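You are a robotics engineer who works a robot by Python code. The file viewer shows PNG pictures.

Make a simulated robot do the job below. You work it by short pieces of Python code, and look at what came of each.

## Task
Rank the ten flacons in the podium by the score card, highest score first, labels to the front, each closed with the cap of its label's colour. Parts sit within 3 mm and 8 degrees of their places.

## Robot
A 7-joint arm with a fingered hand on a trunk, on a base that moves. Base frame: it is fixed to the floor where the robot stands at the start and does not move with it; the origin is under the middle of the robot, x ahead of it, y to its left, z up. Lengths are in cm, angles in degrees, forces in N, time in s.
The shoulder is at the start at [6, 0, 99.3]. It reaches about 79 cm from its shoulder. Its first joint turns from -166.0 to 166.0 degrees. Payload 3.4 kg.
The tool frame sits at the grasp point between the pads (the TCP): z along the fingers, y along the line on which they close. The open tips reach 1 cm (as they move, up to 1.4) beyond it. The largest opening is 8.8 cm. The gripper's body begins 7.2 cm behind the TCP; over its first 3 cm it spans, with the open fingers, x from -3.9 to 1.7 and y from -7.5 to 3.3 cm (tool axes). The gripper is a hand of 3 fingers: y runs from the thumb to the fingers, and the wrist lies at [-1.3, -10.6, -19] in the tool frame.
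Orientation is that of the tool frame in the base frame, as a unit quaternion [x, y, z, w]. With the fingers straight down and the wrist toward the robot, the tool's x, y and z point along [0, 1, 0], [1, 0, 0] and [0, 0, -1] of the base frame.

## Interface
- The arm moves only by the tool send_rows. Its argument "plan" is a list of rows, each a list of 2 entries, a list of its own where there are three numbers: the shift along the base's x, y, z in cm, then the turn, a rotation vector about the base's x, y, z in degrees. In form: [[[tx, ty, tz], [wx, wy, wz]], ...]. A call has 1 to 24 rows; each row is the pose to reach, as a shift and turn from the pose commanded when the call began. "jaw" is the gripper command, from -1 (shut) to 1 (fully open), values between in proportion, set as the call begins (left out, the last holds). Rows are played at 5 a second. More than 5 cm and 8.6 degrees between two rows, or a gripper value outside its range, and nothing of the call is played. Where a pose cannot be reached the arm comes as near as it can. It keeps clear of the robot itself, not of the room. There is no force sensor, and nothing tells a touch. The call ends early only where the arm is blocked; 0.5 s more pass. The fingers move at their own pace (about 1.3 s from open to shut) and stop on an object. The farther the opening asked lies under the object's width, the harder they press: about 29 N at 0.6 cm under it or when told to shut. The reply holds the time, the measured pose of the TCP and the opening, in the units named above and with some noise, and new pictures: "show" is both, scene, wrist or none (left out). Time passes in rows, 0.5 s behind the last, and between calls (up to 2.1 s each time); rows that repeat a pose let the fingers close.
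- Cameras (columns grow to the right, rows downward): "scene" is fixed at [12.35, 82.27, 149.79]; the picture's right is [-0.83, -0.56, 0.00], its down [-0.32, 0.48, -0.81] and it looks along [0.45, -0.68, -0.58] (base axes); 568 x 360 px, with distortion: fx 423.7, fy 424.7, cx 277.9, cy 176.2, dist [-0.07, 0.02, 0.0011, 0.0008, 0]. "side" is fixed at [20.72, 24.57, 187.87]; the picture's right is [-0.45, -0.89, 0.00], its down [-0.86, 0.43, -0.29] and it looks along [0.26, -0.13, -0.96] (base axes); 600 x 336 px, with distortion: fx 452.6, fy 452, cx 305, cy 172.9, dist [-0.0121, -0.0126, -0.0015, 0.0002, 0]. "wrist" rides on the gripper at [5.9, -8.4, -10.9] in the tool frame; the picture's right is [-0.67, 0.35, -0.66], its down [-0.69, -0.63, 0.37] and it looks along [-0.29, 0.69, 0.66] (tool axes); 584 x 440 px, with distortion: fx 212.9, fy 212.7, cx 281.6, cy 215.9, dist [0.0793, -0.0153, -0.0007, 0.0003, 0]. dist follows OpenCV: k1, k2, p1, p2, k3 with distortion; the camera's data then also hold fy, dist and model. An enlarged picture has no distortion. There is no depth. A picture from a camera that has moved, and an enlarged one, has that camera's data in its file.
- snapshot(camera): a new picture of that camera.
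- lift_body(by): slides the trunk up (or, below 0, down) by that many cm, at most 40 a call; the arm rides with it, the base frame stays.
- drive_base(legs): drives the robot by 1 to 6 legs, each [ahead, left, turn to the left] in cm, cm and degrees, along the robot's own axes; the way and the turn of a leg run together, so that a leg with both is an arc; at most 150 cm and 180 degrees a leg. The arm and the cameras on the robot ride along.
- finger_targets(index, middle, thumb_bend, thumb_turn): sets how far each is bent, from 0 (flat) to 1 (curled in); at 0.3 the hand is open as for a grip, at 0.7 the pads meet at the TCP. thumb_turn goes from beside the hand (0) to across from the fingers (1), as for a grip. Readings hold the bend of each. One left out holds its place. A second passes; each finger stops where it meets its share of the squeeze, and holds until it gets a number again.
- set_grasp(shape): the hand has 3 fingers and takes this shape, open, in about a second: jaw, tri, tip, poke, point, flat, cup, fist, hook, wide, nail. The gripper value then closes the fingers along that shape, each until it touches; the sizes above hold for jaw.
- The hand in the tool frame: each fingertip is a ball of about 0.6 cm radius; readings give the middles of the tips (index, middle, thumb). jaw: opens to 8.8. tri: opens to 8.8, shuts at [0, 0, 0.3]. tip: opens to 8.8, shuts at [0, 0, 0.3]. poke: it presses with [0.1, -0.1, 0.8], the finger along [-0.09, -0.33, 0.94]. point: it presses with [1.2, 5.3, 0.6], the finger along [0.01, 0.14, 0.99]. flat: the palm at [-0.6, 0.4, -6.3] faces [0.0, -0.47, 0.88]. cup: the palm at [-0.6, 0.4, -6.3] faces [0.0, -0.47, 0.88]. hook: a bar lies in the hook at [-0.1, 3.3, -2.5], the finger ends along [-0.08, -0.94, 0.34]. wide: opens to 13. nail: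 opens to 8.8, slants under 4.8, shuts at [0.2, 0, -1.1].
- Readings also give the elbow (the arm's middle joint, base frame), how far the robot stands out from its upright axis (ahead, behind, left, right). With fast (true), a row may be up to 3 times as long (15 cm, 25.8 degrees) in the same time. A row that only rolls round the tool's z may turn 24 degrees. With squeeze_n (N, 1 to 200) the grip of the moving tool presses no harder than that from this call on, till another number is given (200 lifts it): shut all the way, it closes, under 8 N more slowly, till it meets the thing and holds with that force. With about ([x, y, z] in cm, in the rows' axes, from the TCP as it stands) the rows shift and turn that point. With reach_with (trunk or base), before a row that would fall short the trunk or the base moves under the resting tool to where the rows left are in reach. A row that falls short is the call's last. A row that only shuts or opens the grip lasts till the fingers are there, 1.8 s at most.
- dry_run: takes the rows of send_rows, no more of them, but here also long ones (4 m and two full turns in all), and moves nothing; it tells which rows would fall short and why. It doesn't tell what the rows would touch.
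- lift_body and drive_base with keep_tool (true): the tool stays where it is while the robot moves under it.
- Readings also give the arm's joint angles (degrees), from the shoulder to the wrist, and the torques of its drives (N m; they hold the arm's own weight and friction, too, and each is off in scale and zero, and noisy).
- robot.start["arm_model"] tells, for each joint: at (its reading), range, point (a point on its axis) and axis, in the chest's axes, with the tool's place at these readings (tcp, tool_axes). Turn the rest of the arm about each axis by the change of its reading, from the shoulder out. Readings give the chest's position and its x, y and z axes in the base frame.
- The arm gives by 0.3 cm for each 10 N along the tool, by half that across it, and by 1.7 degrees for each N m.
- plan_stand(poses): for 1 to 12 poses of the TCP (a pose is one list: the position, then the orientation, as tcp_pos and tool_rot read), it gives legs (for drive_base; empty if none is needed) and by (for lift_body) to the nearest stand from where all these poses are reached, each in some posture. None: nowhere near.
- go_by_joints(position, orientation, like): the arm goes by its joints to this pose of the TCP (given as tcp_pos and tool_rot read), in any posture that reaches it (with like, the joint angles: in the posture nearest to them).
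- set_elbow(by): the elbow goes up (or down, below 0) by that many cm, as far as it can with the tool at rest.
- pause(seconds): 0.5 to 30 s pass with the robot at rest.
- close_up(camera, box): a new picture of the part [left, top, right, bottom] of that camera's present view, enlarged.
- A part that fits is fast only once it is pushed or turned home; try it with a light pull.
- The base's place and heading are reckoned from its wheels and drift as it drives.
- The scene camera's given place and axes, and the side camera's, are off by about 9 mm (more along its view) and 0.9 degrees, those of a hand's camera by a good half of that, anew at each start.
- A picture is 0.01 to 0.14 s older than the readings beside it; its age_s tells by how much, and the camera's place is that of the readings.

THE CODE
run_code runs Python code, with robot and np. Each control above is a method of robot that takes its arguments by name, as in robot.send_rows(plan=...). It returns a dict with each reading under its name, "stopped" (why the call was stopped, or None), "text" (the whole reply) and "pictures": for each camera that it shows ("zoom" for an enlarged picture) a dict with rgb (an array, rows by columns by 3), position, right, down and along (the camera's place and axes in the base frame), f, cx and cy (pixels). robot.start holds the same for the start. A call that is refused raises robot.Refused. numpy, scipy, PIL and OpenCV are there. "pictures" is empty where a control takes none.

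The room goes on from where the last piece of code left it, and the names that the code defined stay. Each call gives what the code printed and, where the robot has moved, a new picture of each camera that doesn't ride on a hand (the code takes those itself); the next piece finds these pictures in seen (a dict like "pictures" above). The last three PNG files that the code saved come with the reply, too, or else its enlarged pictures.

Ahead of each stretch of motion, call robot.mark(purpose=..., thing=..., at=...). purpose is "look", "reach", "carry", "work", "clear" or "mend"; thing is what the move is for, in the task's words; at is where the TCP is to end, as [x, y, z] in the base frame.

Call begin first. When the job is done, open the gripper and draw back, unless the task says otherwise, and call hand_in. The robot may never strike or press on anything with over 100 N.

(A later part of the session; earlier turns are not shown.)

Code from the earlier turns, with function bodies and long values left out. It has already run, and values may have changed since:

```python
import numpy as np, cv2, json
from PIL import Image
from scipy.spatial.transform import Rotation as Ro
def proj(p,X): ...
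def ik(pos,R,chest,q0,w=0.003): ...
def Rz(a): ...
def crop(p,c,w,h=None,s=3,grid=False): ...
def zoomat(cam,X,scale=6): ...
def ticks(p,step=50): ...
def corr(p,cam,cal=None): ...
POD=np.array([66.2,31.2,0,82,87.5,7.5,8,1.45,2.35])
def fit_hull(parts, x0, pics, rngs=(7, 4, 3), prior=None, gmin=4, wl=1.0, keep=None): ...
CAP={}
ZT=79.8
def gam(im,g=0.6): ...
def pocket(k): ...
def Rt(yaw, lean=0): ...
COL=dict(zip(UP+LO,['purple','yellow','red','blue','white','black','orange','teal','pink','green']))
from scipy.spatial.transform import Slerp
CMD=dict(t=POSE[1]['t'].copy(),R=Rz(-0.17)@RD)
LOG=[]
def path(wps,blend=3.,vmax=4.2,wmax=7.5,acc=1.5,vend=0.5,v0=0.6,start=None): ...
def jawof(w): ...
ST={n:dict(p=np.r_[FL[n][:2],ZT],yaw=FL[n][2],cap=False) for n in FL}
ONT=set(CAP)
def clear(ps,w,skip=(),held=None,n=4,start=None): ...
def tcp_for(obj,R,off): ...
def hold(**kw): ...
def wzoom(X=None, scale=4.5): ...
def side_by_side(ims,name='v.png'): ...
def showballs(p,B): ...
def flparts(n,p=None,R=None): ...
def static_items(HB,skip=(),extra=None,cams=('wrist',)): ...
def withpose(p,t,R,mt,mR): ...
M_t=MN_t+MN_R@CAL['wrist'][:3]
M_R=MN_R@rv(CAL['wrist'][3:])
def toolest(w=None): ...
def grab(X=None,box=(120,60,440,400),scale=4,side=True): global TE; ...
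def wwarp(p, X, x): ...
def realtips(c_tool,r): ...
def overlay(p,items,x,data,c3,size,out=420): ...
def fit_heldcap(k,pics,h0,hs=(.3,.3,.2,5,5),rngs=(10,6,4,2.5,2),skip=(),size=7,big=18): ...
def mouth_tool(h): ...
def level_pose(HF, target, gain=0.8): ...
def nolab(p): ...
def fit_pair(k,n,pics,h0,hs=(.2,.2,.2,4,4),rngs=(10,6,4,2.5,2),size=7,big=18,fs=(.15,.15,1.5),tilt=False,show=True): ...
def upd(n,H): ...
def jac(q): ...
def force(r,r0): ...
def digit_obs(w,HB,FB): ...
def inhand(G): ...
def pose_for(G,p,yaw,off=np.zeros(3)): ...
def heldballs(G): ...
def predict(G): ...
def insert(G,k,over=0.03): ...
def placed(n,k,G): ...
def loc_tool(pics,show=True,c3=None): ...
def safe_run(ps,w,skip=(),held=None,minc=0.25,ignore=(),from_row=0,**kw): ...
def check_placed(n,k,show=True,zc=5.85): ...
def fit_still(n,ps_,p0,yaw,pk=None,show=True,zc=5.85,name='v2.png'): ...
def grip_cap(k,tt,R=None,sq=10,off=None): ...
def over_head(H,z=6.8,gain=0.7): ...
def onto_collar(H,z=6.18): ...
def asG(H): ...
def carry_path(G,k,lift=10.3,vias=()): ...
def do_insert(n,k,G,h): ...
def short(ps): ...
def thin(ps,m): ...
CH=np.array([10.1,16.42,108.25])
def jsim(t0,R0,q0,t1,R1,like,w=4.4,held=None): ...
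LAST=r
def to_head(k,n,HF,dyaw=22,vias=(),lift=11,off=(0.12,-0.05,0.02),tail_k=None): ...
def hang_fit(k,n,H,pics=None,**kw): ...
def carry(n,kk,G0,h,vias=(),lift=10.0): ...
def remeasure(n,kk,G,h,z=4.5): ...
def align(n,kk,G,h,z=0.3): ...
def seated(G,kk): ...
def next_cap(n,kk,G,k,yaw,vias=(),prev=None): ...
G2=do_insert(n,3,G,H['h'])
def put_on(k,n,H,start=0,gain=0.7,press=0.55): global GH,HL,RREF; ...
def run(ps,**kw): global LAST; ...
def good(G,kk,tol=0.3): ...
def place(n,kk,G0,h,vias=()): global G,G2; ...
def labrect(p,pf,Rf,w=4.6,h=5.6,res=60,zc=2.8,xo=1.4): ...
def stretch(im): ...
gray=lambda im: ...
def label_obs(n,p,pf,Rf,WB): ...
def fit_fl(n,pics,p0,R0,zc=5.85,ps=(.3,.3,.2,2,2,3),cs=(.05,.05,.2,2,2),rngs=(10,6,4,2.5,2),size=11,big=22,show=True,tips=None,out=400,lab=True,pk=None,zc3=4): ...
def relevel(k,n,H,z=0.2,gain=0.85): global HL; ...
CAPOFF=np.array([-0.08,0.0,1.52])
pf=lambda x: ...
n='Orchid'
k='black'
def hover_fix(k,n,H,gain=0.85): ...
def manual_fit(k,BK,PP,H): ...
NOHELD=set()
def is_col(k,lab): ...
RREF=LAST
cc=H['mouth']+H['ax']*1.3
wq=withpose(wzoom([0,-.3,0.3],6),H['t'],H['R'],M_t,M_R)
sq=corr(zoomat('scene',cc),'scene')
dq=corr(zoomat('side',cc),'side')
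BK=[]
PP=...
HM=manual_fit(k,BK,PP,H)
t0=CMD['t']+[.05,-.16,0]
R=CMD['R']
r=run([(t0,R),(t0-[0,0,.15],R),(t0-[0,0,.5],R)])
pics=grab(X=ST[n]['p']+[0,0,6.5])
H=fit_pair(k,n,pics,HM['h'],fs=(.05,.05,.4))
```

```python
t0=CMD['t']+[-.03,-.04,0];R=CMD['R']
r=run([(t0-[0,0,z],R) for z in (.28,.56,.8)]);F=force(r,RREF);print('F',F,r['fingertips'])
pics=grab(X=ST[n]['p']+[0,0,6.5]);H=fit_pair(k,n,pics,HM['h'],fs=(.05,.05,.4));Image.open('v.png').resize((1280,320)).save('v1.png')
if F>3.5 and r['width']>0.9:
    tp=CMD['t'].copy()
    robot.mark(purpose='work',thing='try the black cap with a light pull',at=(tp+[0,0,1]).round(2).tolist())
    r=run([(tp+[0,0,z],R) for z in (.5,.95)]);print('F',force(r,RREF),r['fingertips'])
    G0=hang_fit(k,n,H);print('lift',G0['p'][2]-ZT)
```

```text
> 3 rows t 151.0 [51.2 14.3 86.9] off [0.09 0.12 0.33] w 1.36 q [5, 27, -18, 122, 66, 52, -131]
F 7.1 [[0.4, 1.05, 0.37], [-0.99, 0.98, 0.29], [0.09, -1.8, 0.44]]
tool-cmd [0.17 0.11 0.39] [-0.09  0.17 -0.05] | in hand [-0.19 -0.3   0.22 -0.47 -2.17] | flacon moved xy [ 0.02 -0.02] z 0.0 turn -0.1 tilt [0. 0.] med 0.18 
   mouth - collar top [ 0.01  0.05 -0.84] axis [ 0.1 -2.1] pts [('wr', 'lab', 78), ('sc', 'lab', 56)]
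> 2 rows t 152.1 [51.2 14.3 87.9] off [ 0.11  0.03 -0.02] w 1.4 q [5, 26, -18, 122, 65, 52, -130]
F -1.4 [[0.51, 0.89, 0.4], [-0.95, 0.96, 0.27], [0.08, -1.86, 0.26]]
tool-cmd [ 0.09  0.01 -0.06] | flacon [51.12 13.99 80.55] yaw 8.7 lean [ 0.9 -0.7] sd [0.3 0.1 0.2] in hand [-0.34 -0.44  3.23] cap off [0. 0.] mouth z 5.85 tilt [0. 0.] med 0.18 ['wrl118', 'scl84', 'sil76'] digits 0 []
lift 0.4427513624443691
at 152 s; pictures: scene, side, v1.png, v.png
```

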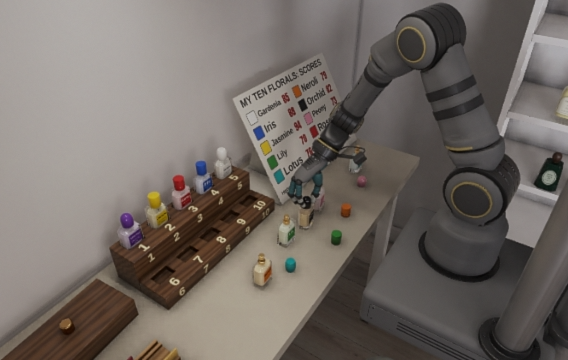

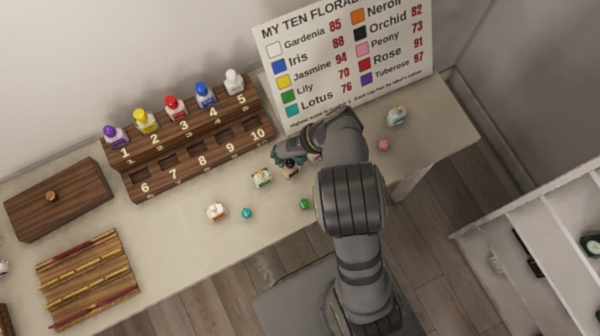

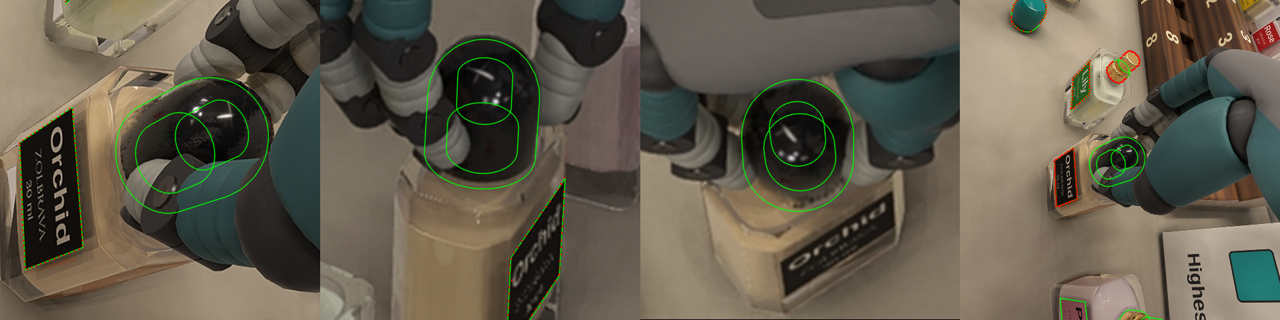

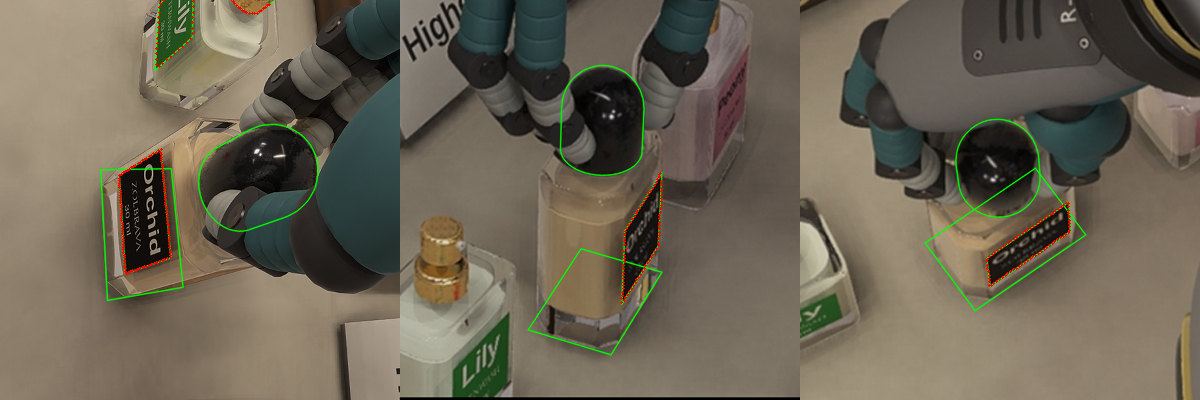

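```python
HL=H
ok=place(n,6,G0,HL['h']);print(LAST['fingertips'])
```

```text
16 every row is in reach [(0.6, 'podlow', 14, 84), (1.47, 'podup', 12, 99), (1.94, 'table', 0, 93), (2.84, 'Lily', 0, 99), (2.91, 'Tuberose', 14, 17)]
> 16 rows t 156.5 [66.  47.2 91.5] off [ 0.4   0.01 -0.21] w 1.37 q [-30, 47, -8, 75, 47, 31, -59]
tool-cmd [ 0.41  0.09 -0.22] | flacon [66.17 47.05 84.05] yaw 0.4 lean [ 2.1 -1.4] sd [0.3 0.1 0.2] in hand [-0.3  -0.44  3.24] cap off [0. 0.] mouth z 5.86 tilt [0. 0.] med 0.19 ['wrl120', 'scl116', 'sil50'] digits 2 []
   base - pocket top [0.11 0.22 0.38]
> 2 rows t 157.3 [65.6 47.2 91.5] off [ 0.15 -0.12 -0.1 ] w 1.37 q [-32, 45, -8, 79, 46, 27, -59]
tool-cmd [ 0.16  0.02 -0.12] | flacon [65.77 46.77 84.11] yaw -0.0 lean [ 0.3 -0.1] sd [0.2 0.1 0.2] in hand [-0.28 -0.44  3.25] cap off [0. 0.] mouth z 5.86 tilt [0. 0.] med 0.18 ['wrl120', 'scl116', 'sil56'] digits 2 []
   base - pocket top [-0.29 -0.06  0.44]
> 5 rows t 158.7 [65.9 47.3 89.7] off [ 0.15 -0.02  0.07] w 1.37 q [-31, 47, -7, 78, 47, 26, -61]
F 0.4
tool-cmd [ 0.14  0.01 -0.01] | flacon [66.04 46.82 82.41] yaw 0.1 lean [ 0.1 -0. ] sd [0.3 0.2 0.2] in hand [-0.3  -0.43  3.27] cap off [0. 0.] mouth z 5.88 tilt [0. 0.] med 0.15 ['wrl120', 'scl114', 'sil56'] digits 2 []
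   base - pocket top [-0.02 -0.01 -1.26]
seated True
[[0.35, 0.95, 0.31], [-0.92, 1.11, 0.36], [-0.14, -1.76, 0.17]]
at 159 s; pictures: scene, side, v.png
```

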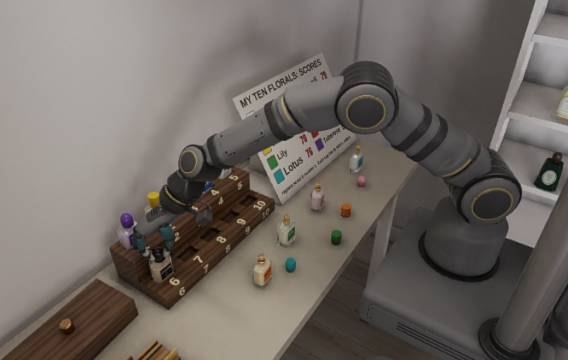

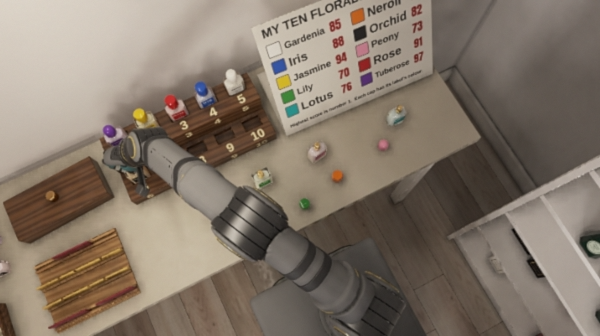

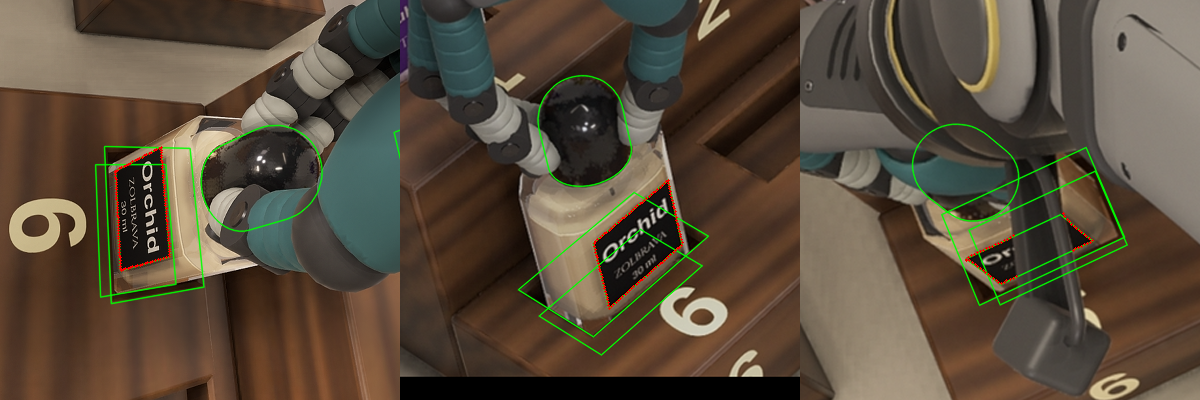

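```python
def next_cap(n,kk,G,k,yaw,vias=(),w=3.6):
    placed(n,kk,G)
    hp=(G['p']+G['R']@[0,0,7.2]-G['t'])@G['Rt'];rel=CMD['t']+CMD['R']@[0,np.clip(hp[1]-.05,-.45,0),0]+[0,0,.08]
    st=dict(t=rel,R=CMD['R'])
    c=np.r_[CAP[k][:2],ZT];R=Rt(yaw);g=tcp_for(c,R,CAPOFF)-[.1,0,0]
    ps=path([(rel+[0,0,6],CMD['R'],3)]+list(vias)+[(g+[0,0,12],R,6),(g+[0,0,3],R)],vmax=4.8,acc=2,vend=.3,start=st)
    s=short(thin(ps,min(len(ps),22))+[(g,R)]);cl=clear(ps,w,[k],start=st);c2=clear([(g,R)],4.4,[k],start=dict(t=ps[-1][0],R=R));print('chain',s,cl,c2[:3])
    if s!='ok' or cl[0][0]<0.1 or c2[0][0]<.2: raise RuntimeError('chain')
    robot.mark(purpose='clear',thing=f'{n} flacon',at=(rel+[0,0,6]).round(2).tolist())
    run([(rel,CMD['R'])],jaw=jawof(w))
    robot.mark(purpose='reach',thing=f'{k} cap',at=g.round(2).tolist())
    safe_run(ps,w,minc=.1)
    pics=grab(X=c+[0,0,2]);tt,RR=loc_tool(pics,show=False)
    NOHELD.discard(COL[n]);check_placed(n,kk);return tt
def grip_cap(k,tt,sq=10):
    R=CMD['R'];c=np.r_[CAP[k][:2],ZT]
    g=tcp_for(c,R,CAPOFF)-(tt-CMD['t']);t0=CMD['t'].copy()
    ps=[(np.r_[t0[:2]+(g-t0)[:2]*min(1,u*2.5),t0[2]+(g-t0)[2]*u],R) for u in (.25,.62,.9,1)]
    safe_run(ps,4.4,[k],minc=0.2,jaw=jawof(4.4))
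    r=hold(jaw=-1,squeeze_n=sq);ONT.discard(k);print(r['fingertips'])
    pics=grab(X=c+[0,0,1.4])
    return pics,fit_heldcap(k,pics,[-.15,-.1,CAPOFF[2]-1.3,0,0])
CAPOFF=np.array([-0.08,0.0,1.8])
tt=next_cap(n,6,G2,'orange',52)
ps_=[]
for cam in ('scene','side'):
    s=corr(zoomat(cam,ST['Neroli']['p']+[0,0,4]),cam);s.update(cam=cam,rs=1,step=2.5);ps_.append(s)
P=flparts('Neroli');x,m,_=fit_hull(lambda x:[(X-ST['Neroli']['p'])@Rz(x[2]).T+ST['Neroli']['p']+[x[0],x[1],0] for X in P[2:]],[0,0,0],ps_[:1]);print('Neroli moved',x.round(2),m)
```

```text
chain ok [(0.41, 'Orchid', 0, 23), (0.52, 'podup', 0, 23), (2.67, 'Peony', 14, 19), (2.88, 'Tuberose', 0, 15)] [(0.75, 'table', 0, 11), (1.81, 'Peony', 0, 15), (6.34, 'green', 0, 6)]
> 1 rows t 159.4 [65.6 47.  89.8] off [ 0.12 -0.01  0.01] w 1.73 q [-31, 46, -6, 80, 48, 25, -62]
15 every row is in reach [(0.41, 'Orchid', 0, 23), (0.52, 'podup', 0, 23), (1.24, 'orange', 14, 11), (2.67, 'Peony', 14, 19), (2.88, 'Tuberose', 0, 15)]
> 15 rows t 163.9 [44.7  4.7 84.9] off [0.33 0.06 0.18] w 3.65 q [20, 27, -23, 128, 66, 53, -147]
tool-cmd [0.33 0.07 0.29] corr [ 0.02  0.04  0.11 -0.1   0.48  0.02] med 0.29 n 185
Orchid base - pocket [ 0.   -0.04 -1.36] yaw 0.1 lean [ 0.  -0.7] cap off [ 0.08 -0.01] mouth 5.78 tilt [ 0.2 -2.1] med 0.24 [('sc', 'cap', 94), ('sc', 'lab', 113), ('si', 'cap', 61), ('si', 'lab', 87)]
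Neroli moved [ 0.01 -0.    0.19] 0.19019970107926393
at 164 s; pictures: scene, side, v2.png
```

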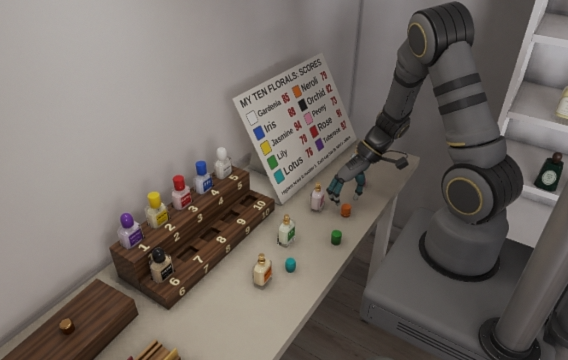

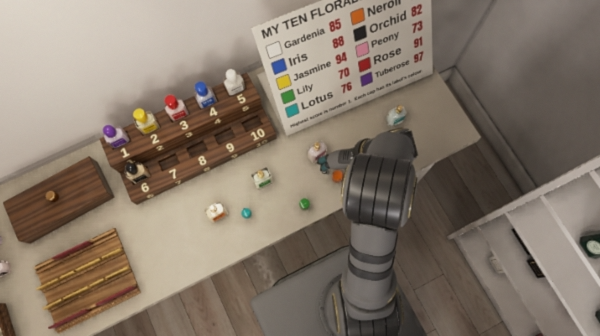

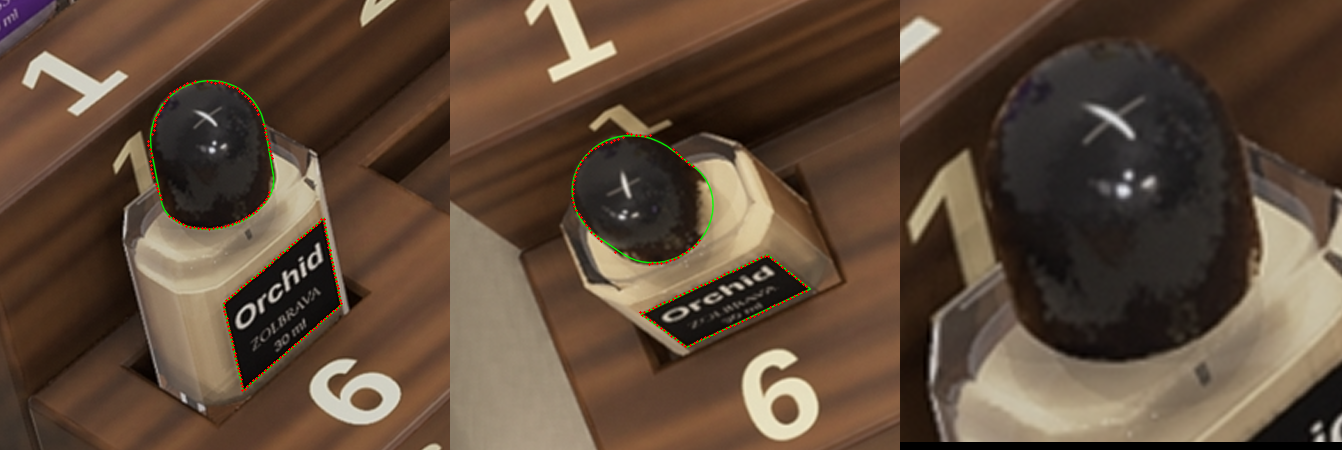

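```python
OM=np.array([.12,.05,.02])
def offpred(cur,a=.5): return OM+a*(cur-OM)
def level_pose(HF,target,gain=0.8):
    ax=HF['ax'];w=np.cross(ax,[0,0,1.]);dR=Ro.from_rotvec(w*gain).as_matrix()
    return np.asarray(target)-dR@(HF['mouth']-HF['t'])-offpred(HF['t']-CMD['t']),dR@CMD['R']
def onto_collar(H,z=6.18):
    cur=H['t']-CMD['t'];e=H['mouth']-H['top'];d=e+offpred(cur,.65)-cur;t0=CMD['t']-[d[0],d[1],0];dz=6.5+e[2]-z
    return [(t0-[0,0,min(.1,e[2]*.3)],CMD['R']),(t0-[0,0,e[2]*.8],CMD['R']),(t0-[0,0,dz],CMD['R'])]
def insert(G,k,over=0.03):
    off=offpred(G['t']-CMD['t'],.6);dRo=G['Rt']@CMD['R'].T
    a,Ra=pose_for(G,pocket(k)+[0,0,.3],POD[2],off);b,_=pose_for(G,pocket(k)+[0,0,-1.35-over],POD[2],off);Ra=dRo.T@Ra
    return [(a,Ra)]+[(a+(b-a)*u,Ra) for u in (.2,.52,.82,1)]
def align(n,kk,G,h,z=0.3):
    a,Ra=pose_for(G,pocket(kk)+[0,0,z],POD[2],offpred(G['t']-CMD['t']));Ra=(G['Rt']@CMD['R'].T).T@Ra
    run([((a+CMD['t'])/2,Ro.from_matrix([Ra,CMD['R']]).mean().as_matrix()),(a,Ra)])
    return remeasure(n,kk,G,h)
def good(G,kk,tol=0.4):
    e=G['p']-pocket(kk);return np.hypot(*e[:2])<tol and np.degrees(np.arccos(min(1,G['R'][2,2])))<2.0 and abs(G['yaw'])<2.5
def next_cap(n,kk,G,k,yaw,vias=(),w=3.7,end=None):
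    placed(n,kk,G)
    hp=(G['p']+G['R']@[0,0,7.2]-G['t'])@G['Rt'];rel=CMD['t']+CMD['R']@[0,np.clip(hp[1]-.05,-.45,0),0]
    c=np.r_[CAP[k][:2],ZT];R=Rt(yaw);g=tcp_for(c,R,CAPOFF)-OM
    ps=path([(rel+[0,0,1.],CMD['R'],.5),(rel+[0,0,6],CMD['R'],3)]+list(vias)+[(g+[0,0,12],R,6),(g+[0,0,3],R)],vmax=4.8,acc=2,vend=.3)
    s=short(thin(ps,min(len(ps),22))+[(g,R)]);cl=clear(ps,w,[k]);c2=clear([(g,R)],4.4,[k],start=dict(t=ps[-1][0],R=R));print('chain',s,cl,c2[:3])
    if s!='ok' or cl[0][0]<0.0 or c2[0][0]<.2: raise RuntimeError('chain')
    robot.mark(purpose='clear',thing=f'{n} flacon',at=(rel+[0,0,6]).round(2).tolist())
    r=hold(jaw=jawof(w));assert r['width']>3.2
    robot.mark(purpose='reach',thing=f'{k} cap',at=g.round(2).tolist())
    safe_run(ps,w,minc=0.)
    pics=grab(X=c+[0,0,2]);tt,RR=loc_tool(pics,show=False)
    NOHELD.discard(COL[n]);check_placed(n,kk);return tt
n='Neroli';k='orange'
pics,HF=grip_cap(k,CMD['t']+offpred(tt-CMD['t']));Image.open('v.png').resize((1260,315)).save('v1.png');HF['h'][3:]*=0.5
if abs(HF['h'][0]+.12)<.2: H=to_head(k,n,HF,dyaw=54,vias=[((49,19,93),Rt(56),10)],off=OM,tail_k=7)
```

```text
4 every row is in reach [(0.59, 'table', 3, 11), (1.95, 'Peony', 2, 15), (6.32, 'green', 3, 5), (10.2, 'pink', 3, 58), (11.11, 'Lily', 2, 15)]
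> 4 rows t 165.1 [44.6  4.6 81.7] off [ 0.17  0.17 -0.02] w 4.32 q [22, 34, -20, 127, 72, 52, -154]
> 1 rows t 166.8 [44.6  4.6 81.7] off [ 0.16  0.16 -0.01] w 1.58 q [22, 34, -20, 127, 72, 52, -154]
[[0.58, 1.21, 0.36], [-0.9, 1.39, 0.44], [0.05, -1.78, 0.21]]
tool corr [-0.05 -0.12  0.14 -0.3   0.56  0.05] tool-cmd [0.14 0.04 0.16] | in hand [-0.27 -0.06  0.53 -0.49 -2.18] sd [0.01 0.03 0.04 0.7  0.52] med 0.33 
   mouth [44.9   4.38 80.08] axis [-1.4  1.2] pts [('wrist', 'held', 65), ('wrist', 'green', 50), ('wrist', 'Lily', 32), ('wrist', 'Lily', 31), ('wrist', 'Lily', 46), ('scene', 'held', 63), ('side', 'held', 36)]
chain ok [(-0.19, 'podup', 1, 23), (2.47, 'Jasmine', 1, 15), (2.62, 'Orchid', 1, 11)]
11 every row is in reach [(0.61, 'Neroli', 8, 84), (3.62, 'Peony', 0, 18), (3.94, 'Lily', 4, 84), (5.75, 'table', 0, 84), (7.32, 'teal', 8, 39)]
> 11 rows t 169.6 [49.4 34.4 90.3] off [0.09 0.18 0.08] w 1.66 q [-13, 13, 4, 131, 75, 24, -110]
tool-cmd [0.01 0.19 0.16] [0.04 0.21 0.  ] | in hand [-0.31 -0.2   0.31 -0.85 -2.59] | flacon moved xy [ 0.03 -0.01] z -0.0 turn 0.1 tilt [ 0.  -0.3] med 0.28 
   mouth - collar top [-0.12  0.01  2.27] axis [-2.2  0.8] pts [('wr', 'held', 69), ('wr', 'col', 58), ('wr', 'lab', 67), ('sc', 'held', 88), ('sc', 'noz', 8), ('sc', 'col', 58), ('sc', 'lab', 60), ('si', 'held', 31), ('si', 'col', 11)]
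at 170 s; pictures: scene, side, v1.png, v.png
```

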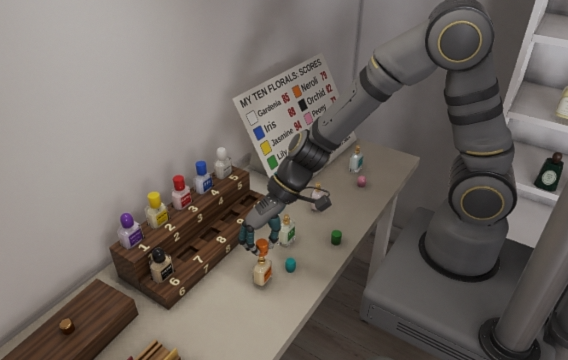

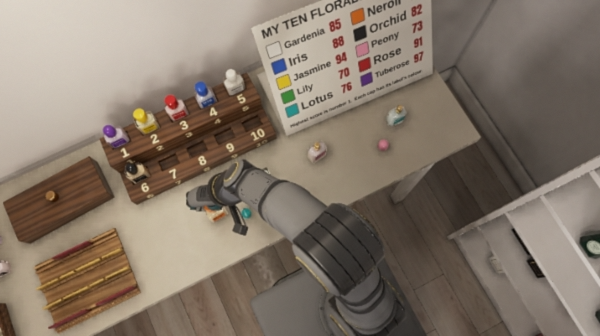

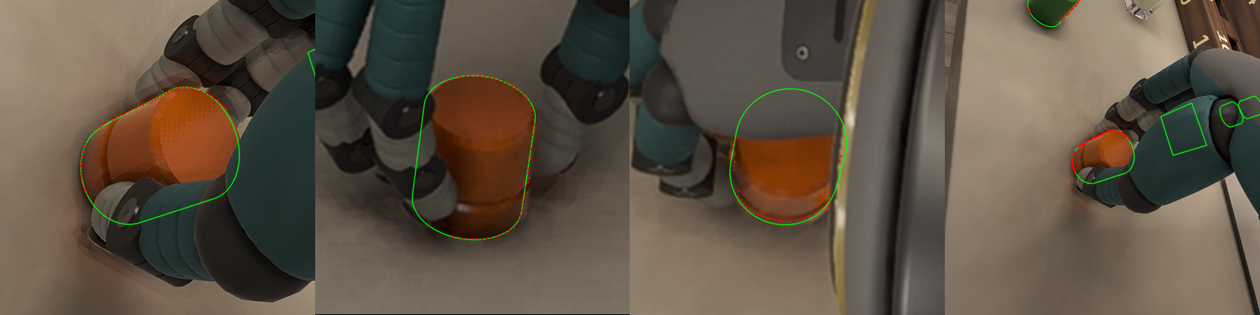

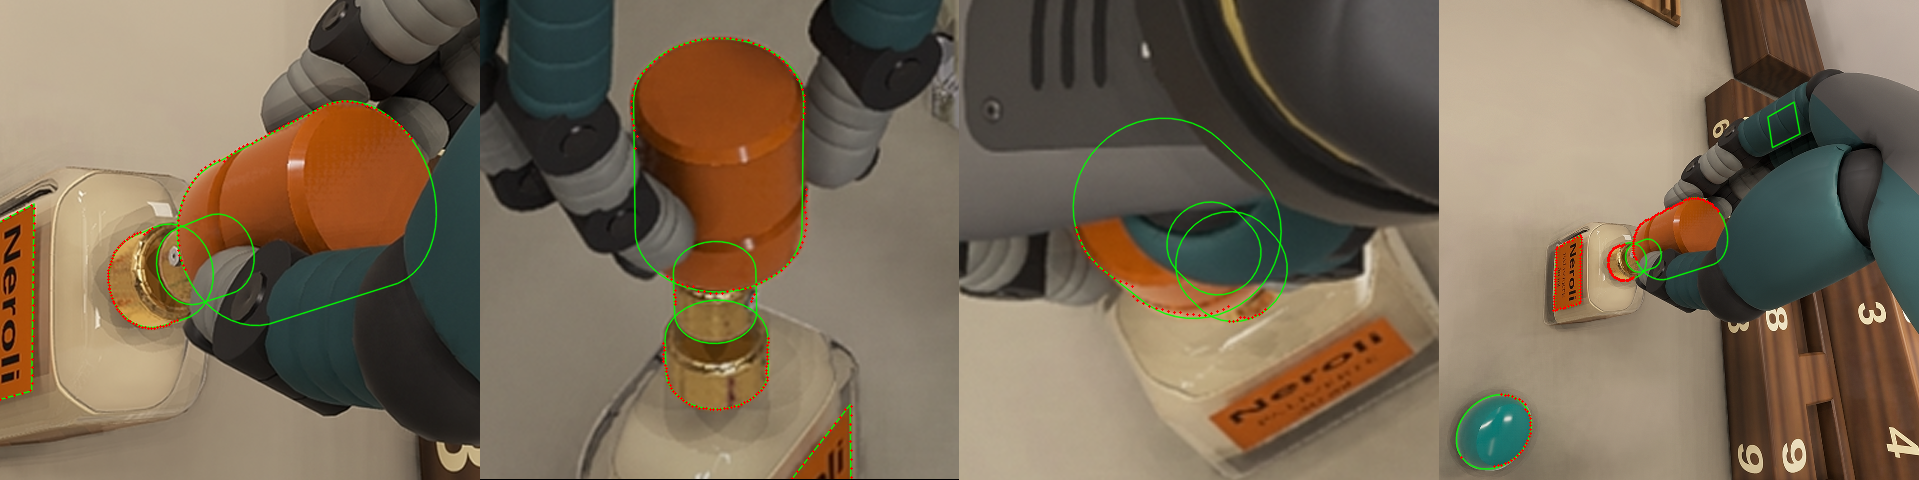

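```python
G0=put_on(k,n,H,gain=0.5)
```

```text
> 5 rows t 170.9 [49.5 34.4 88.4] off [ 0.09  0.06 -0.03] w 1.66 q [-12, 18, 4, 130, 81, 24, -117]
F 0.1
tool-cmd [0.06 0.14 0.07] [0.05 0.18 0.01] | in hand [-0.33 -0.21  0.3   0.29 -3.  ] | flacon moved xy [ 0.03 -0.01] z -0.0 turn 0.2 tilt [-0.  -0.4] med 0.26 
   mouth - collar top [ 0.01 -0.03  0.28] axis [-1.1  1.5] pts [('wr', 'held', 69), ('wr', 'col', 19), ('wr', 'lab', 73), ('sc', 'held', 94), ('sc', 'col', 36), ('sc', 'lab', 67), ('si', 'held', 35)]
> 3 rows t 172.0 [49.5 34.5 87.8] off [ 0.19  0.08 -0.12] w 1.66 q [-12, 19, 5, 130, 84, 23, -120]
F 0.3
tool-cmd [ 0.14  0.13 -0.03] [-0.03  0.37  0.03] | in hand [-0.32 -0.22  0.29  0.03 -3.12] | flacon moved xy [ 0.01 -0.01] z 0.0 turn 0.1 tilt [ 0. -0.] med 0.27 
   mouth - collar top [ 0.03  0.02 -0.41] axis [-1.2  1.3] pts [('wr', 'held', 68), ('wr', 'lab', 76), ('sc', 'held', 96), ('sc', 'lab', 67), ('si', 'held', 34)]
> 3 rows t 173.1 [49.4 34.5 87.1] off [0.19 0.02 0.28] w 1.71 q [-11, 20, 5, 130, 86, 23, -122]
F 7.8
tool-cmd [0.18 0.08 0.28] [-0.02  0.39  0.03] | in hand [-0.32 -0.19  0.15 -0.45 -2.95] | flacon moved xy [ 0.01 -0.  ] z 0.0 turn 0.2 tilt [ 0. -0.] med 0.23 
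   mouth - collar top [ 0.06 -0.01 -0.73] axis [-1.4  0.7] pts [('wr', 'held', 68), ('wr', 'lab', 77), ('sc', 'held', 99), ('sc', 'lab', 66), ('si', 'held', 32)]
> 2 rows t 174.3 [49.4 34.5 88.1] off [ 0.13 -0.01  0.07] w 1.58 q [-11, 18, 5, 130, 82, 24, -118]
F -1.2
tool-cmd [ 0.16 -0.01  0.01] | flacon [49.48 34.06 80.66] yaw 6.3 lean [2.5 0.9] sd [0.3 0.1 0.2] in hand [-0.3  -0.24  3.46] cap off [ 0.04 -0.  ] mouth z 5.8 tilt [-0.5 -1.3] med 0.24 ['wrc74', 'wrl118', 'scc89', 'scl100', 'sic36', 'sil81'] digits 0 []
cap fast, flacon lifted by 0.56
at 174 s; pictures: scene, side, v1.png, v.png
```

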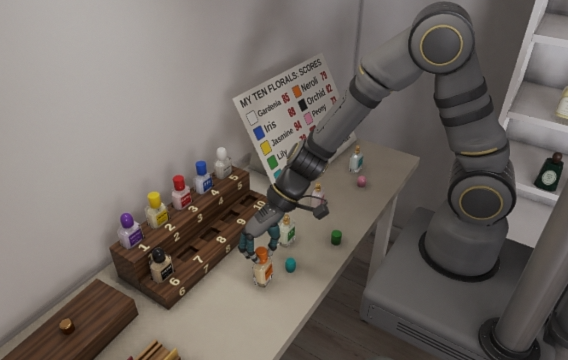

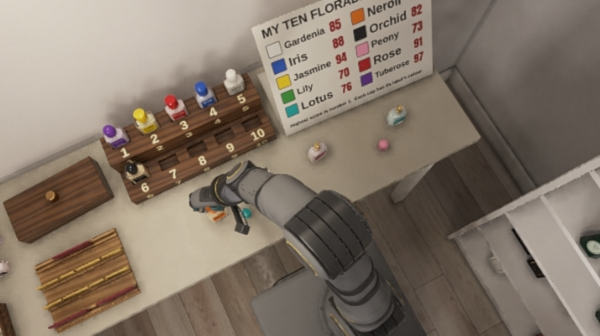

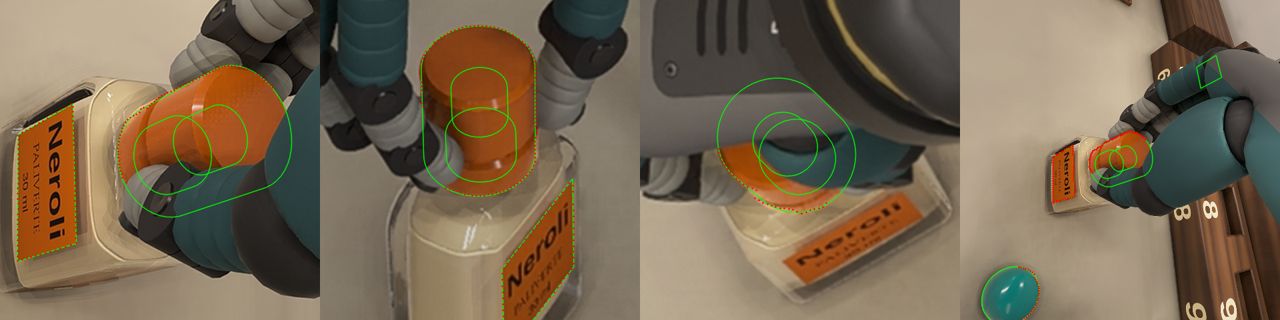

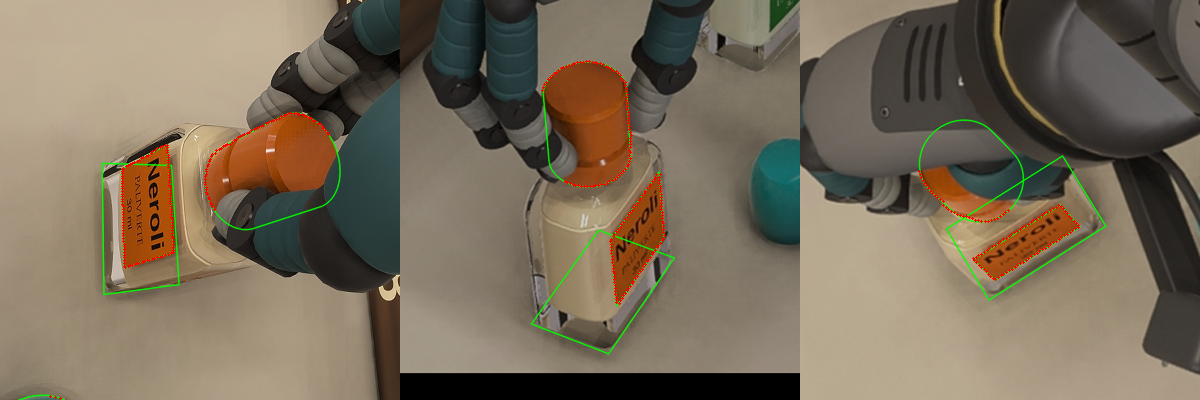

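```python
print(n,k,CMD)
ok=place(n,7,G0,HL['h'])
print(ok)
```

```text
Neroli orange {'t': array([49.43969362, 34.46463796, 88.10648883]), 'R': array([[-0.84805849,  0.52954815, -0.01937903],
       [ 0.52952136,  0.84826846,  0.00690972],
       [ 0.02009765, -0.00440176, -0.99978833]])}
11 every row is in reach [(0.6, 'podlow', 9, 84), (1.47, 'podup', 7, 93), (1.96, 'table', 0, 99), (3.07, 'teal', 0, 84), (3.22, 'Orchid', 8, 99)]
> 11 rows t 177.4 [65.8 39.7 91.7] off [ 0.22  0.17 -0.03] w 1.57 q [-18, 39, 0, 88, 48, 28, -73]
tool-cmd [ 0.33  0.19 -0.04] | flacon [66.17 39.68 84.29] yaw -1.2 lean [ 0.4 -0.9] sd [0.2 0.1 0.2] in hand [-0.23 -0.25  3.41] cap off [0.04 0.01] mouth z 5.8 tilt [ 0.2 -0.8] med 0.24 ['wrc67', 'wrl119', 'scc98', 'scl109', 'sic38', 'sil79'] digits 4 []
   base - pocket top [0.12 0.25 0.61]
> 5 rows t 179.0 [65.7 39.6 89.7] off [-0.03 -0.01  0.06] w 1.58 q [-16, 41, 2, 89, 49, 25, -77]
F 1.5
tool-cmd [ 0.09  0.13 -0.01] | flacon [65.99 39.41 82.34] yaw -0.0 lean [-0.7  0. ] sd [0.2 0.1 0.2] in hand [-0.28 -0.24  3.4 ] cap off [0.03 0.02] mouth z 5.82 tilt [ 0.5 -1.3] med 0.27 ['wrc69', 'wrl117', 'scc100', 'scl106', 'sic38', 'sil79'] digits 3 []
   base - pocket top [-0.07 -0.02 -1.33]
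seated True
True
at 179 s; pictures: scene, side, v.png
```

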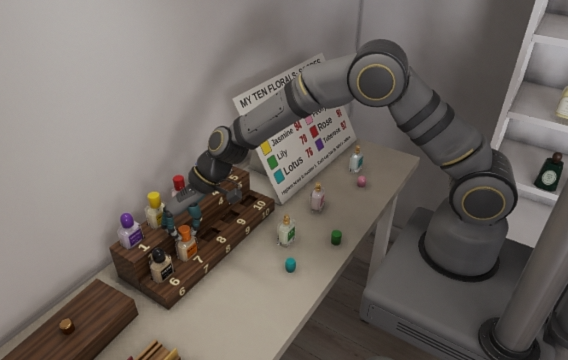

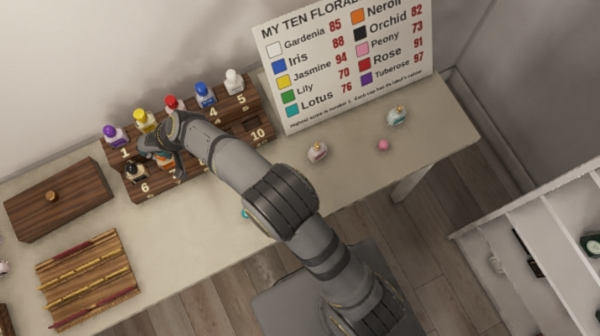

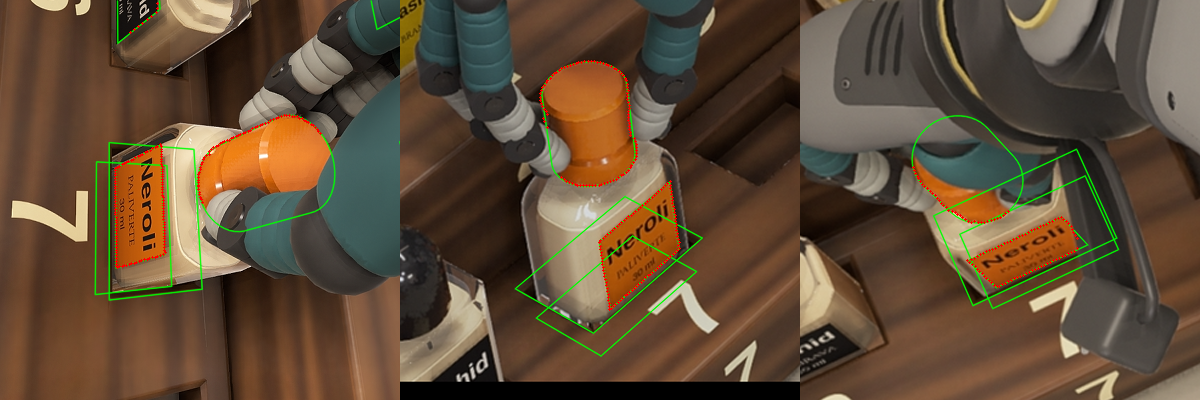

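```python
import inspect
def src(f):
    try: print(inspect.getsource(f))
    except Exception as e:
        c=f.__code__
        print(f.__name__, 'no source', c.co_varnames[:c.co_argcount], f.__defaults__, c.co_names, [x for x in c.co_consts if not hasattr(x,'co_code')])
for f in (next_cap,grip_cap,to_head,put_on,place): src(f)
print(CAP); print(ST); print(ONT); print(CAPOFF, OM)
```

```text
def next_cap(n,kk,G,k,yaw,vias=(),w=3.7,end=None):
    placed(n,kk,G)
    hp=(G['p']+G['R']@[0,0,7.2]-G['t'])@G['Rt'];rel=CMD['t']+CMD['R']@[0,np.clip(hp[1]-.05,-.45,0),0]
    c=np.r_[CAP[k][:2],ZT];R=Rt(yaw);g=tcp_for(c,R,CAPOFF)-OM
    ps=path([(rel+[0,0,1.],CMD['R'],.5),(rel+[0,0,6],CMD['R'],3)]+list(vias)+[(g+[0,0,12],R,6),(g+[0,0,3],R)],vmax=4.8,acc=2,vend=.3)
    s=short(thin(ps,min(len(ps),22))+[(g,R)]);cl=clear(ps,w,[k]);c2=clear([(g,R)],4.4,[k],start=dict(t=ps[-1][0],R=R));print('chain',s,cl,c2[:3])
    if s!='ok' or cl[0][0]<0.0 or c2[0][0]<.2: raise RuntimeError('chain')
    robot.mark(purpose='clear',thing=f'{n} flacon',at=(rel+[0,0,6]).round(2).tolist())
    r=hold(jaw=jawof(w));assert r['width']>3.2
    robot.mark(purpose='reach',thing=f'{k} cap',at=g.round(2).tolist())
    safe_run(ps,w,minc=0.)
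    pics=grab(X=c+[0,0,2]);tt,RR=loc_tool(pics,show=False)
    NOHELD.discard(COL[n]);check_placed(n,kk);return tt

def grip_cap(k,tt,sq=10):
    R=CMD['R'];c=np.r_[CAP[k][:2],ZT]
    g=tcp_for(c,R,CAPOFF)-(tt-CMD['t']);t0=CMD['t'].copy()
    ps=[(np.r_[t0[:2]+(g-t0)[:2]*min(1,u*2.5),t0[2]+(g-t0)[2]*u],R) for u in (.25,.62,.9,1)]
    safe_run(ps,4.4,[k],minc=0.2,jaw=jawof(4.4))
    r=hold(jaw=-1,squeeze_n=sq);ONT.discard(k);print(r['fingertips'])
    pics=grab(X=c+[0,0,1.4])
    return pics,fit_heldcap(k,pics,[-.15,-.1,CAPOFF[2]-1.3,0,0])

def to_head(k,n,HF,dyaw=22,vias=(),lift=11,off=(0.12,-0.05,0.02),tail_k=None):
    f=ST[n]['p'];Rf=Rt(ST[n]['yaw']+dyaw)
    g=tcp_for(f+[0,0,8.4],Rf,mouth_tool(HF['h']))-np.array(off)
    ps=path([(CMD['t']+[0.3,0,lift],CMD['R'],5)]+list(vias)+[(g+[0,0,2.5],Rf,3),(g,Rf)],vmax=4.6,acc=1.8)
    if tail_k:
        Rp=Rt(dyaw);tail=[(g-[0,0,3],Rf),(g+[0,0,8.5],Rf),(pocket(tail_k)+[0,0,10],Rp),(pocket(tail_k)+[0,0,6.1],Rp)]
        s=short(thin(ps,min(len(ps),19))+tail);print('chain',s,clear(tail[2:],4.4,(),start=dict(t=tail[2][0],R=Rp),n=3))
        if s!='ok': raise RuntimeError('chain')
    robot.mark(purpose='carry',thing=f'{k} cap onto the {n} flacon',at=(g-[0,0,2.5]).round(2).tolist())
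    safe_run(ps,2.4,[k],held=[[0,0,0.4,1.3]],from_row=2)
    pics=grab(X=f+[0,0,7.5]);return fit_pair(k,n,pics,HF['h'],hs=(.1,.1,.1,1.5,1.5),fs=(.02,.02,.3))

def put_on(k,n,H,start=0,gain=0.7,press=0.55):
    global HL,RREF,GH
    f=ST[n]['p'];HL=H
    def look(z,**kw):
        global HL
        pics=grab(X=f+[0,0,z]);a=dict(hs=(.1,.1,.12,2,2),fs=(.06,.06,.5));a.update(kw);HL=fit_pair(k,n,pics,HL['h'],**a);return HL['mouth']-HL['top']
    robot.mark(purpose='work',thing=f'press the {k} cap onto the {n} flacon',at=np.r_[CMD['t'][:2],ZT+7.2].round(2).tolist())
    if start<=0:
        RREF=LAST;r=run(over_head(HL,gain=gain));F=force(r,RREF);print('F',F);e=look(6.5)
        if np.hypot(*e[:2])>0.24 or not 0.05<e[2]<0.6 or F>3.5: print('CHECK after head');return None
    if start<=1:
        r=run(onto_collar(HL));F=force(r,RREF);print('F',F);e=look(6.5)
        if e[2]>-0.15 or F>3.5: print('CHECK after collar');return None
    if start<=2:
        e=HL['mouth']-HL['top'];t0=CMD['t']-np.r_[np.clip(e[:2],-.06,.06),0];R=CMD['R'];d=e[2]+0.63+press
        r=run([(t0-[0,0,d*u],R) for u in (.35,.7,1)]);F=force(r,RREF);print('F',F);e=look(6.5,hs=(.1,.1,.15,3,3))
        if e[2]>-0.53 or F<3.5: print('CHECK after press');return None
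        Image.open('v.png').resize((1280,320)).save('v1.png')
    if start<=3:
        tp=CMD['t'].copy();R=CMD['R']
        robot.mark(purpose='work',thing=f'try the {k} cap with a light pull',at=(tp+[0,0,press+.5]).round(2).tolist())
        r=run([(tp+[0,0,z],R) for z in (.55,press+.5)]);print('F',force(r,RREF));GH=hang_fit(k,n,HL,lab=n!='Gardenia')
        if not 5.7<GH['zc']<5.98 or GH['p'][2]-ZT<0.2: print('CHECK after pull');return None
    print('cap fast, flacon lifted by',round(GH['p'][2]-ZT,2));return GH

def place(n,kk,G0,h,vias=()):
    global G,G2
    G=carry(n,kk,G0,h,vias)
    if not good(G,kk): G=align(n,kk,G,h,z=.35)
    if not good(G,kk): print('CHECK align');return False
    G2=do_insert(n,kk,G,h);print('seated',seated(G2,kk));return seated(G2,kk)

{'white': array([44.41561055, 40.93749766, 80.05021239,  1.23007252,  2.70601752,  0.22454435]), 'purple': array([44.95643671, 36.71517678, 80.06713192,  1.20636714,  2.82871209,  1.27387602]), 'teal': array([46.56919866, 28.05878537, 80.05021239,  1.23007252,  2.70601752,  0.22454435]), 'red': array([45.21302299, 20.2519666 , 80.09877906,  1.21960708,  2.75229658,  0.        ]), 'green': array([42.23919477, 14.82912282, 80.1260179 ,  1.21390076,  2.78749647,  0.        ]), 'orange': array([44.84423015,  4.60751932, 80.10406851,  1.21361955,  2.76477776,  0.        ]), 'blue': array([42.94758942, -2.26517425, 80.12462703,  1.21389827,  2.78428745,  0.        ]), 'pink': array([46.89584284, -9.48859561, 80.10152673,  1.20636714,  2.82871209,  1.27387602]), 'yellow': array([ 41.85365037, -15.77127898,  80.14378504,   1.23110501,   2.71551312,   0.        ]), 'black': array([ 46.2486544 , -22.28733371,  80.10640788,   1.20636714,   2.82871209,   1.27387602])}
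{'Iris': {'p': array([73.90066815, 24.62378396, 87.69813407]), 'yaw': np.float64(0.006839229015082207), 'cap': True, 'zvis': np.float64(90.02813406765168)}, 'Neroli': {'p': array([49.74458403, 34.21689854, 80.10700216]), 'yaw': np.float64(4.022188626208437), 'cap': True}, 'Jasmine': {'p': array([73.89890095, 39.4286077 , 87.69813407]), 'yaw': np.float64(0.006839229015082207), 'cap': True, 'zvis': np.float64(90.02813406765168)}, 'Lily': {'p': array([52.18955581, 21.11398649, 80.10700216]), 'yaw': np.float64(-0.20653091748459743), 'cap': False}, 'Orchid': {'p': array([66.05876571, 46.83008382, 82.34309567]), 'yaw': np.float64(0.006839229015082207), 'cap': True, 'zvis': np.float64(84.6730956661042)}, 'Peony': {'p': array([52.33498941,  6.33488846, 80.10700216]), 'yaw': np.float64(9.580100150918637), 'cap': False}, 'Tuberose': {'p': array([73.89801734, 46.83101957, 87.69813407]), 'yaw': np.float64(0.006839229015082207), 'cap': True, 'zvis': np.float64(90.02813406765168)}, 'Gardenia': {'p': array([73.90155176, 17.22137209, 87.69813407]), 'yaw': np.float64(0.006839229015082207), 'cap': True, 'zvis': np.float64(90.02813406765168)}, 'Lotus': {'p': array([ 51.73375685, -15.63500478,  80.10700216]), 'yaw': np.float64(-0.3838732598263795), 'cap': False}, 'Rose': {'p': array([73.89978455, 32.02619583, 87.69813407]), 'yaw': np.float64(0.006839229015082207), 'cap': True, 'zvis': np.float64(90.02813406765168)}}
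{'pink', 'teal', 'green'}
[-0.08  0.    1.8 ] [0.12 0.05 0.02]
at 179 s; pictures: none, as the robot has not moved
```

```python
CAPOFF=np.array([-0.08,0,1.68])
def chain_test(k,n,kk,pyaw,dyaw,vias1=(),vias2=()):
    c=np.r_[CAP[k][:2],ZT];R=Rt(pyaw);g=tcp_for(c,R,CAPOFF)
    f=ST[n]['p'];Rf=Rt(ST[n]['yaw']+dyaw);Rp=Rt(dyaw)
    ps=[(CMD['t']+[0,0,6],CMD['R']),(g+[0,0,12],R),(g,R),(g+[0,0,11],R)]+[(np.array(v[0],float),v[1]) for v in vias1]+[(f+[0,0,12],Rf),(f+[0,0,7],Rf),(f+[0,0,17],Rf)]+[(np.array([v[0],v[1],98.]),Rp) for v in vias2]+[(pocket(kk)+[0,0,13],Rp),(pocket(kk)+[0,0,6.1],Rp)]
    out=short(ps)
    q=np.array(LAST['joints'] if 'joints' in LAST else [0]*7,float);qs=[]
    prev=(CMD['t'],CMD['R'])
    for t,R in ps:
        for u in (.25,.5,.75,1):
            Rm=Slerp([0,1],Ro.from_matrix([prev[1],R]))(u).as_matrix();q,e=ik(prev[0]+(t-prev[0])*u,Rm,CH,q)
        qs.append(q.round(0).astype(int).tolist());prev=(t,R)
    return out,qs
print(LAST.keys())
for py,dy in ((60,52),(70,52),(80,54),(50,45)):
    try:
        o,qs=chain_test('teal','Lotus',8,py,dy,[((50,10,93),Rt(60))],[(56.5,11)])
        print(py,dy,o);print(qs)
    except Exception as e: print(e)
```

```text
dict_keys(['stopped', 'text', 'time_s', 'tcp_pos', 'tool_rot', 'width', 'shape', 'bend', 'fingertips', 'joint angles', 'joint torques', 'elbow', "joints allow a turn about the tool's z of", 'trunk travel left (down, up)', 'robot x, y, heading', 'stands out', 'chest position', 'chest axes', 'pictures'])
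60 52 ok
[[8, 39, 36, 87, 0, 27, -39], [83, 27, 92, 140, 10, 19, -65], [51, 45, 54, 138, 0, -2, -72], [79, 28, 88, 140, 8, 17, -65], [93, 41, 74, 122, -3, 41, -83], [85, 63, 56, 69, -12, 71, -94], [84, 68, 54, 69, -14, 67, -97], [85, 59, 59, 67, -10, 76, -92], [81, 37, 72, 110, 0, 43, -70], [28, 42, 50, 90, -10, 32, -39], [25, 49, 46, 92, -13, 24, -40]]
70 52 ok
[[8, 39, 36, 87, 0, 27, -39], [78, 30, 86, 136, 8, 26, -73], [52, 48, 54, 134, -2, 7, -79], [75, 31, 83, 136, 7, 24, -73], [92, 39, 73, 122, 0, 41, -85], [84, 62, 54, 69, -10, 71, -95], [83, 67, 52, 69, -12, 66, -98], [84, 58, 57, 67, -8, 76, -93], [80, 35, 70, 110, 2, 43, -72], [27, 41, 49, 90, -8, 32, -40], [25, 49, 45, 92, -11, 24, -42]]
80 54 ok
[[8, 39, 36, 87, 0, 27, -39], [73, 32, 82, 131, 7, 33, -81], [51, 50, 54, 130, -4, 15, -85], [70, 34, 79, 132, 5, 31, -81], [91, 38, 71, 122, 2, 41, -87], [82, 62, 53, 68, -9, 72, -98], [81, 67, 50, 68, -10, 68, -100], [83, 57, 55, 65, -7, 78, -95], [79, 35, 68, 109, 4, 44, -75], [27, 42, 49, 89, -6, 34, -43], [25, 49, 45, 91, -9, 25, -46]]
50 45 ok
[[8, 39, 36, 87, 0, 27, -39], [89, 23, 99, 143, 11, 13, -55], [49, 42, 53, 141, 3, -11, -64], [84, 24, 94, 143, 10, 11, -55], [93, 42, 75, 122, -6, 41, -80], [88, 62, 58, 74, -12, 65, -88], [87, 67, 55, 74, -14, 61, -91], [88, 57, 60, 72, -11, 70, -86], [84, 35, 74, 113, -1, 38, -63], [26, 39, 48, 93, -12, 28, -29], [23, 46, 43, 95, -15, 19, -30]]
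at 179 s; pictures: scene, side
```

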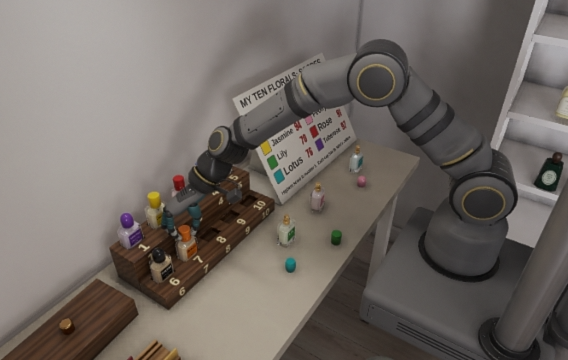

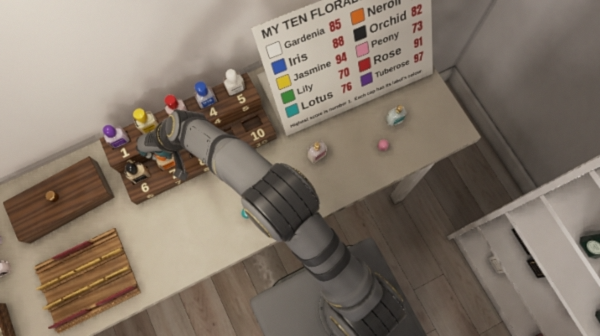

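```python
tt=next_cap(n,7,G2,'teal',70)
print(tt-CMD['t'])
```

```text
chain ok [(0.31, 'Neroli', 0, 23), (0.51, 'podup', 0, 23), (2.91, 'Orchid', 0, 7), (3.07, 'Jasmine', 0, 15)] [(0.61, 'table', 0, 11), (4.72, 'Lily', 0, 61), (8.81, 'green', 0, 35)]
> 1 rows t 180.4 [65.7 39.6 89.7] off [-0.12 -0.    0.03] w 3.61 q [-16, 41, 3, 89, 49, 25, -77]
10 every row is in reach [(0.31, 'Neroli', 0, 23), (0.51, 'podup', 0, 23), (1.15, 'teal', 9, 11), (2.91, 'Orchid', 0, 7), (3.07, 'Jasmine', 0, 15)]
> 10 rows t 182.9 [46.4 28.  84.8] off [-0.3   0.03 -0.14] w 3.59 q [1, 22, 4, 136, 80, 33, -142]
tool-cmd [-0.25  0.1  -0.08] corr [ 0.03  0.07  0.03 -0.09  0.85 -0.02] med 0.23 n 142
Neroli base - pocket [-0.05 -0.02 -1.36] yaw -0.1 lean [-0.1 -0.3] cap off [ 0.03 -0.02] mouth 5.8 tilt [-0.6  0.1] med 0.19 [('sc', 'cap', 119), ('sc', 'lab', 106), ('si', 'cap', 102), ('si', 'lab', 86)]
[-0.2538939   0.10492666 -0.08188137]
at 183 s; pictures: scene, side, v2.png
```

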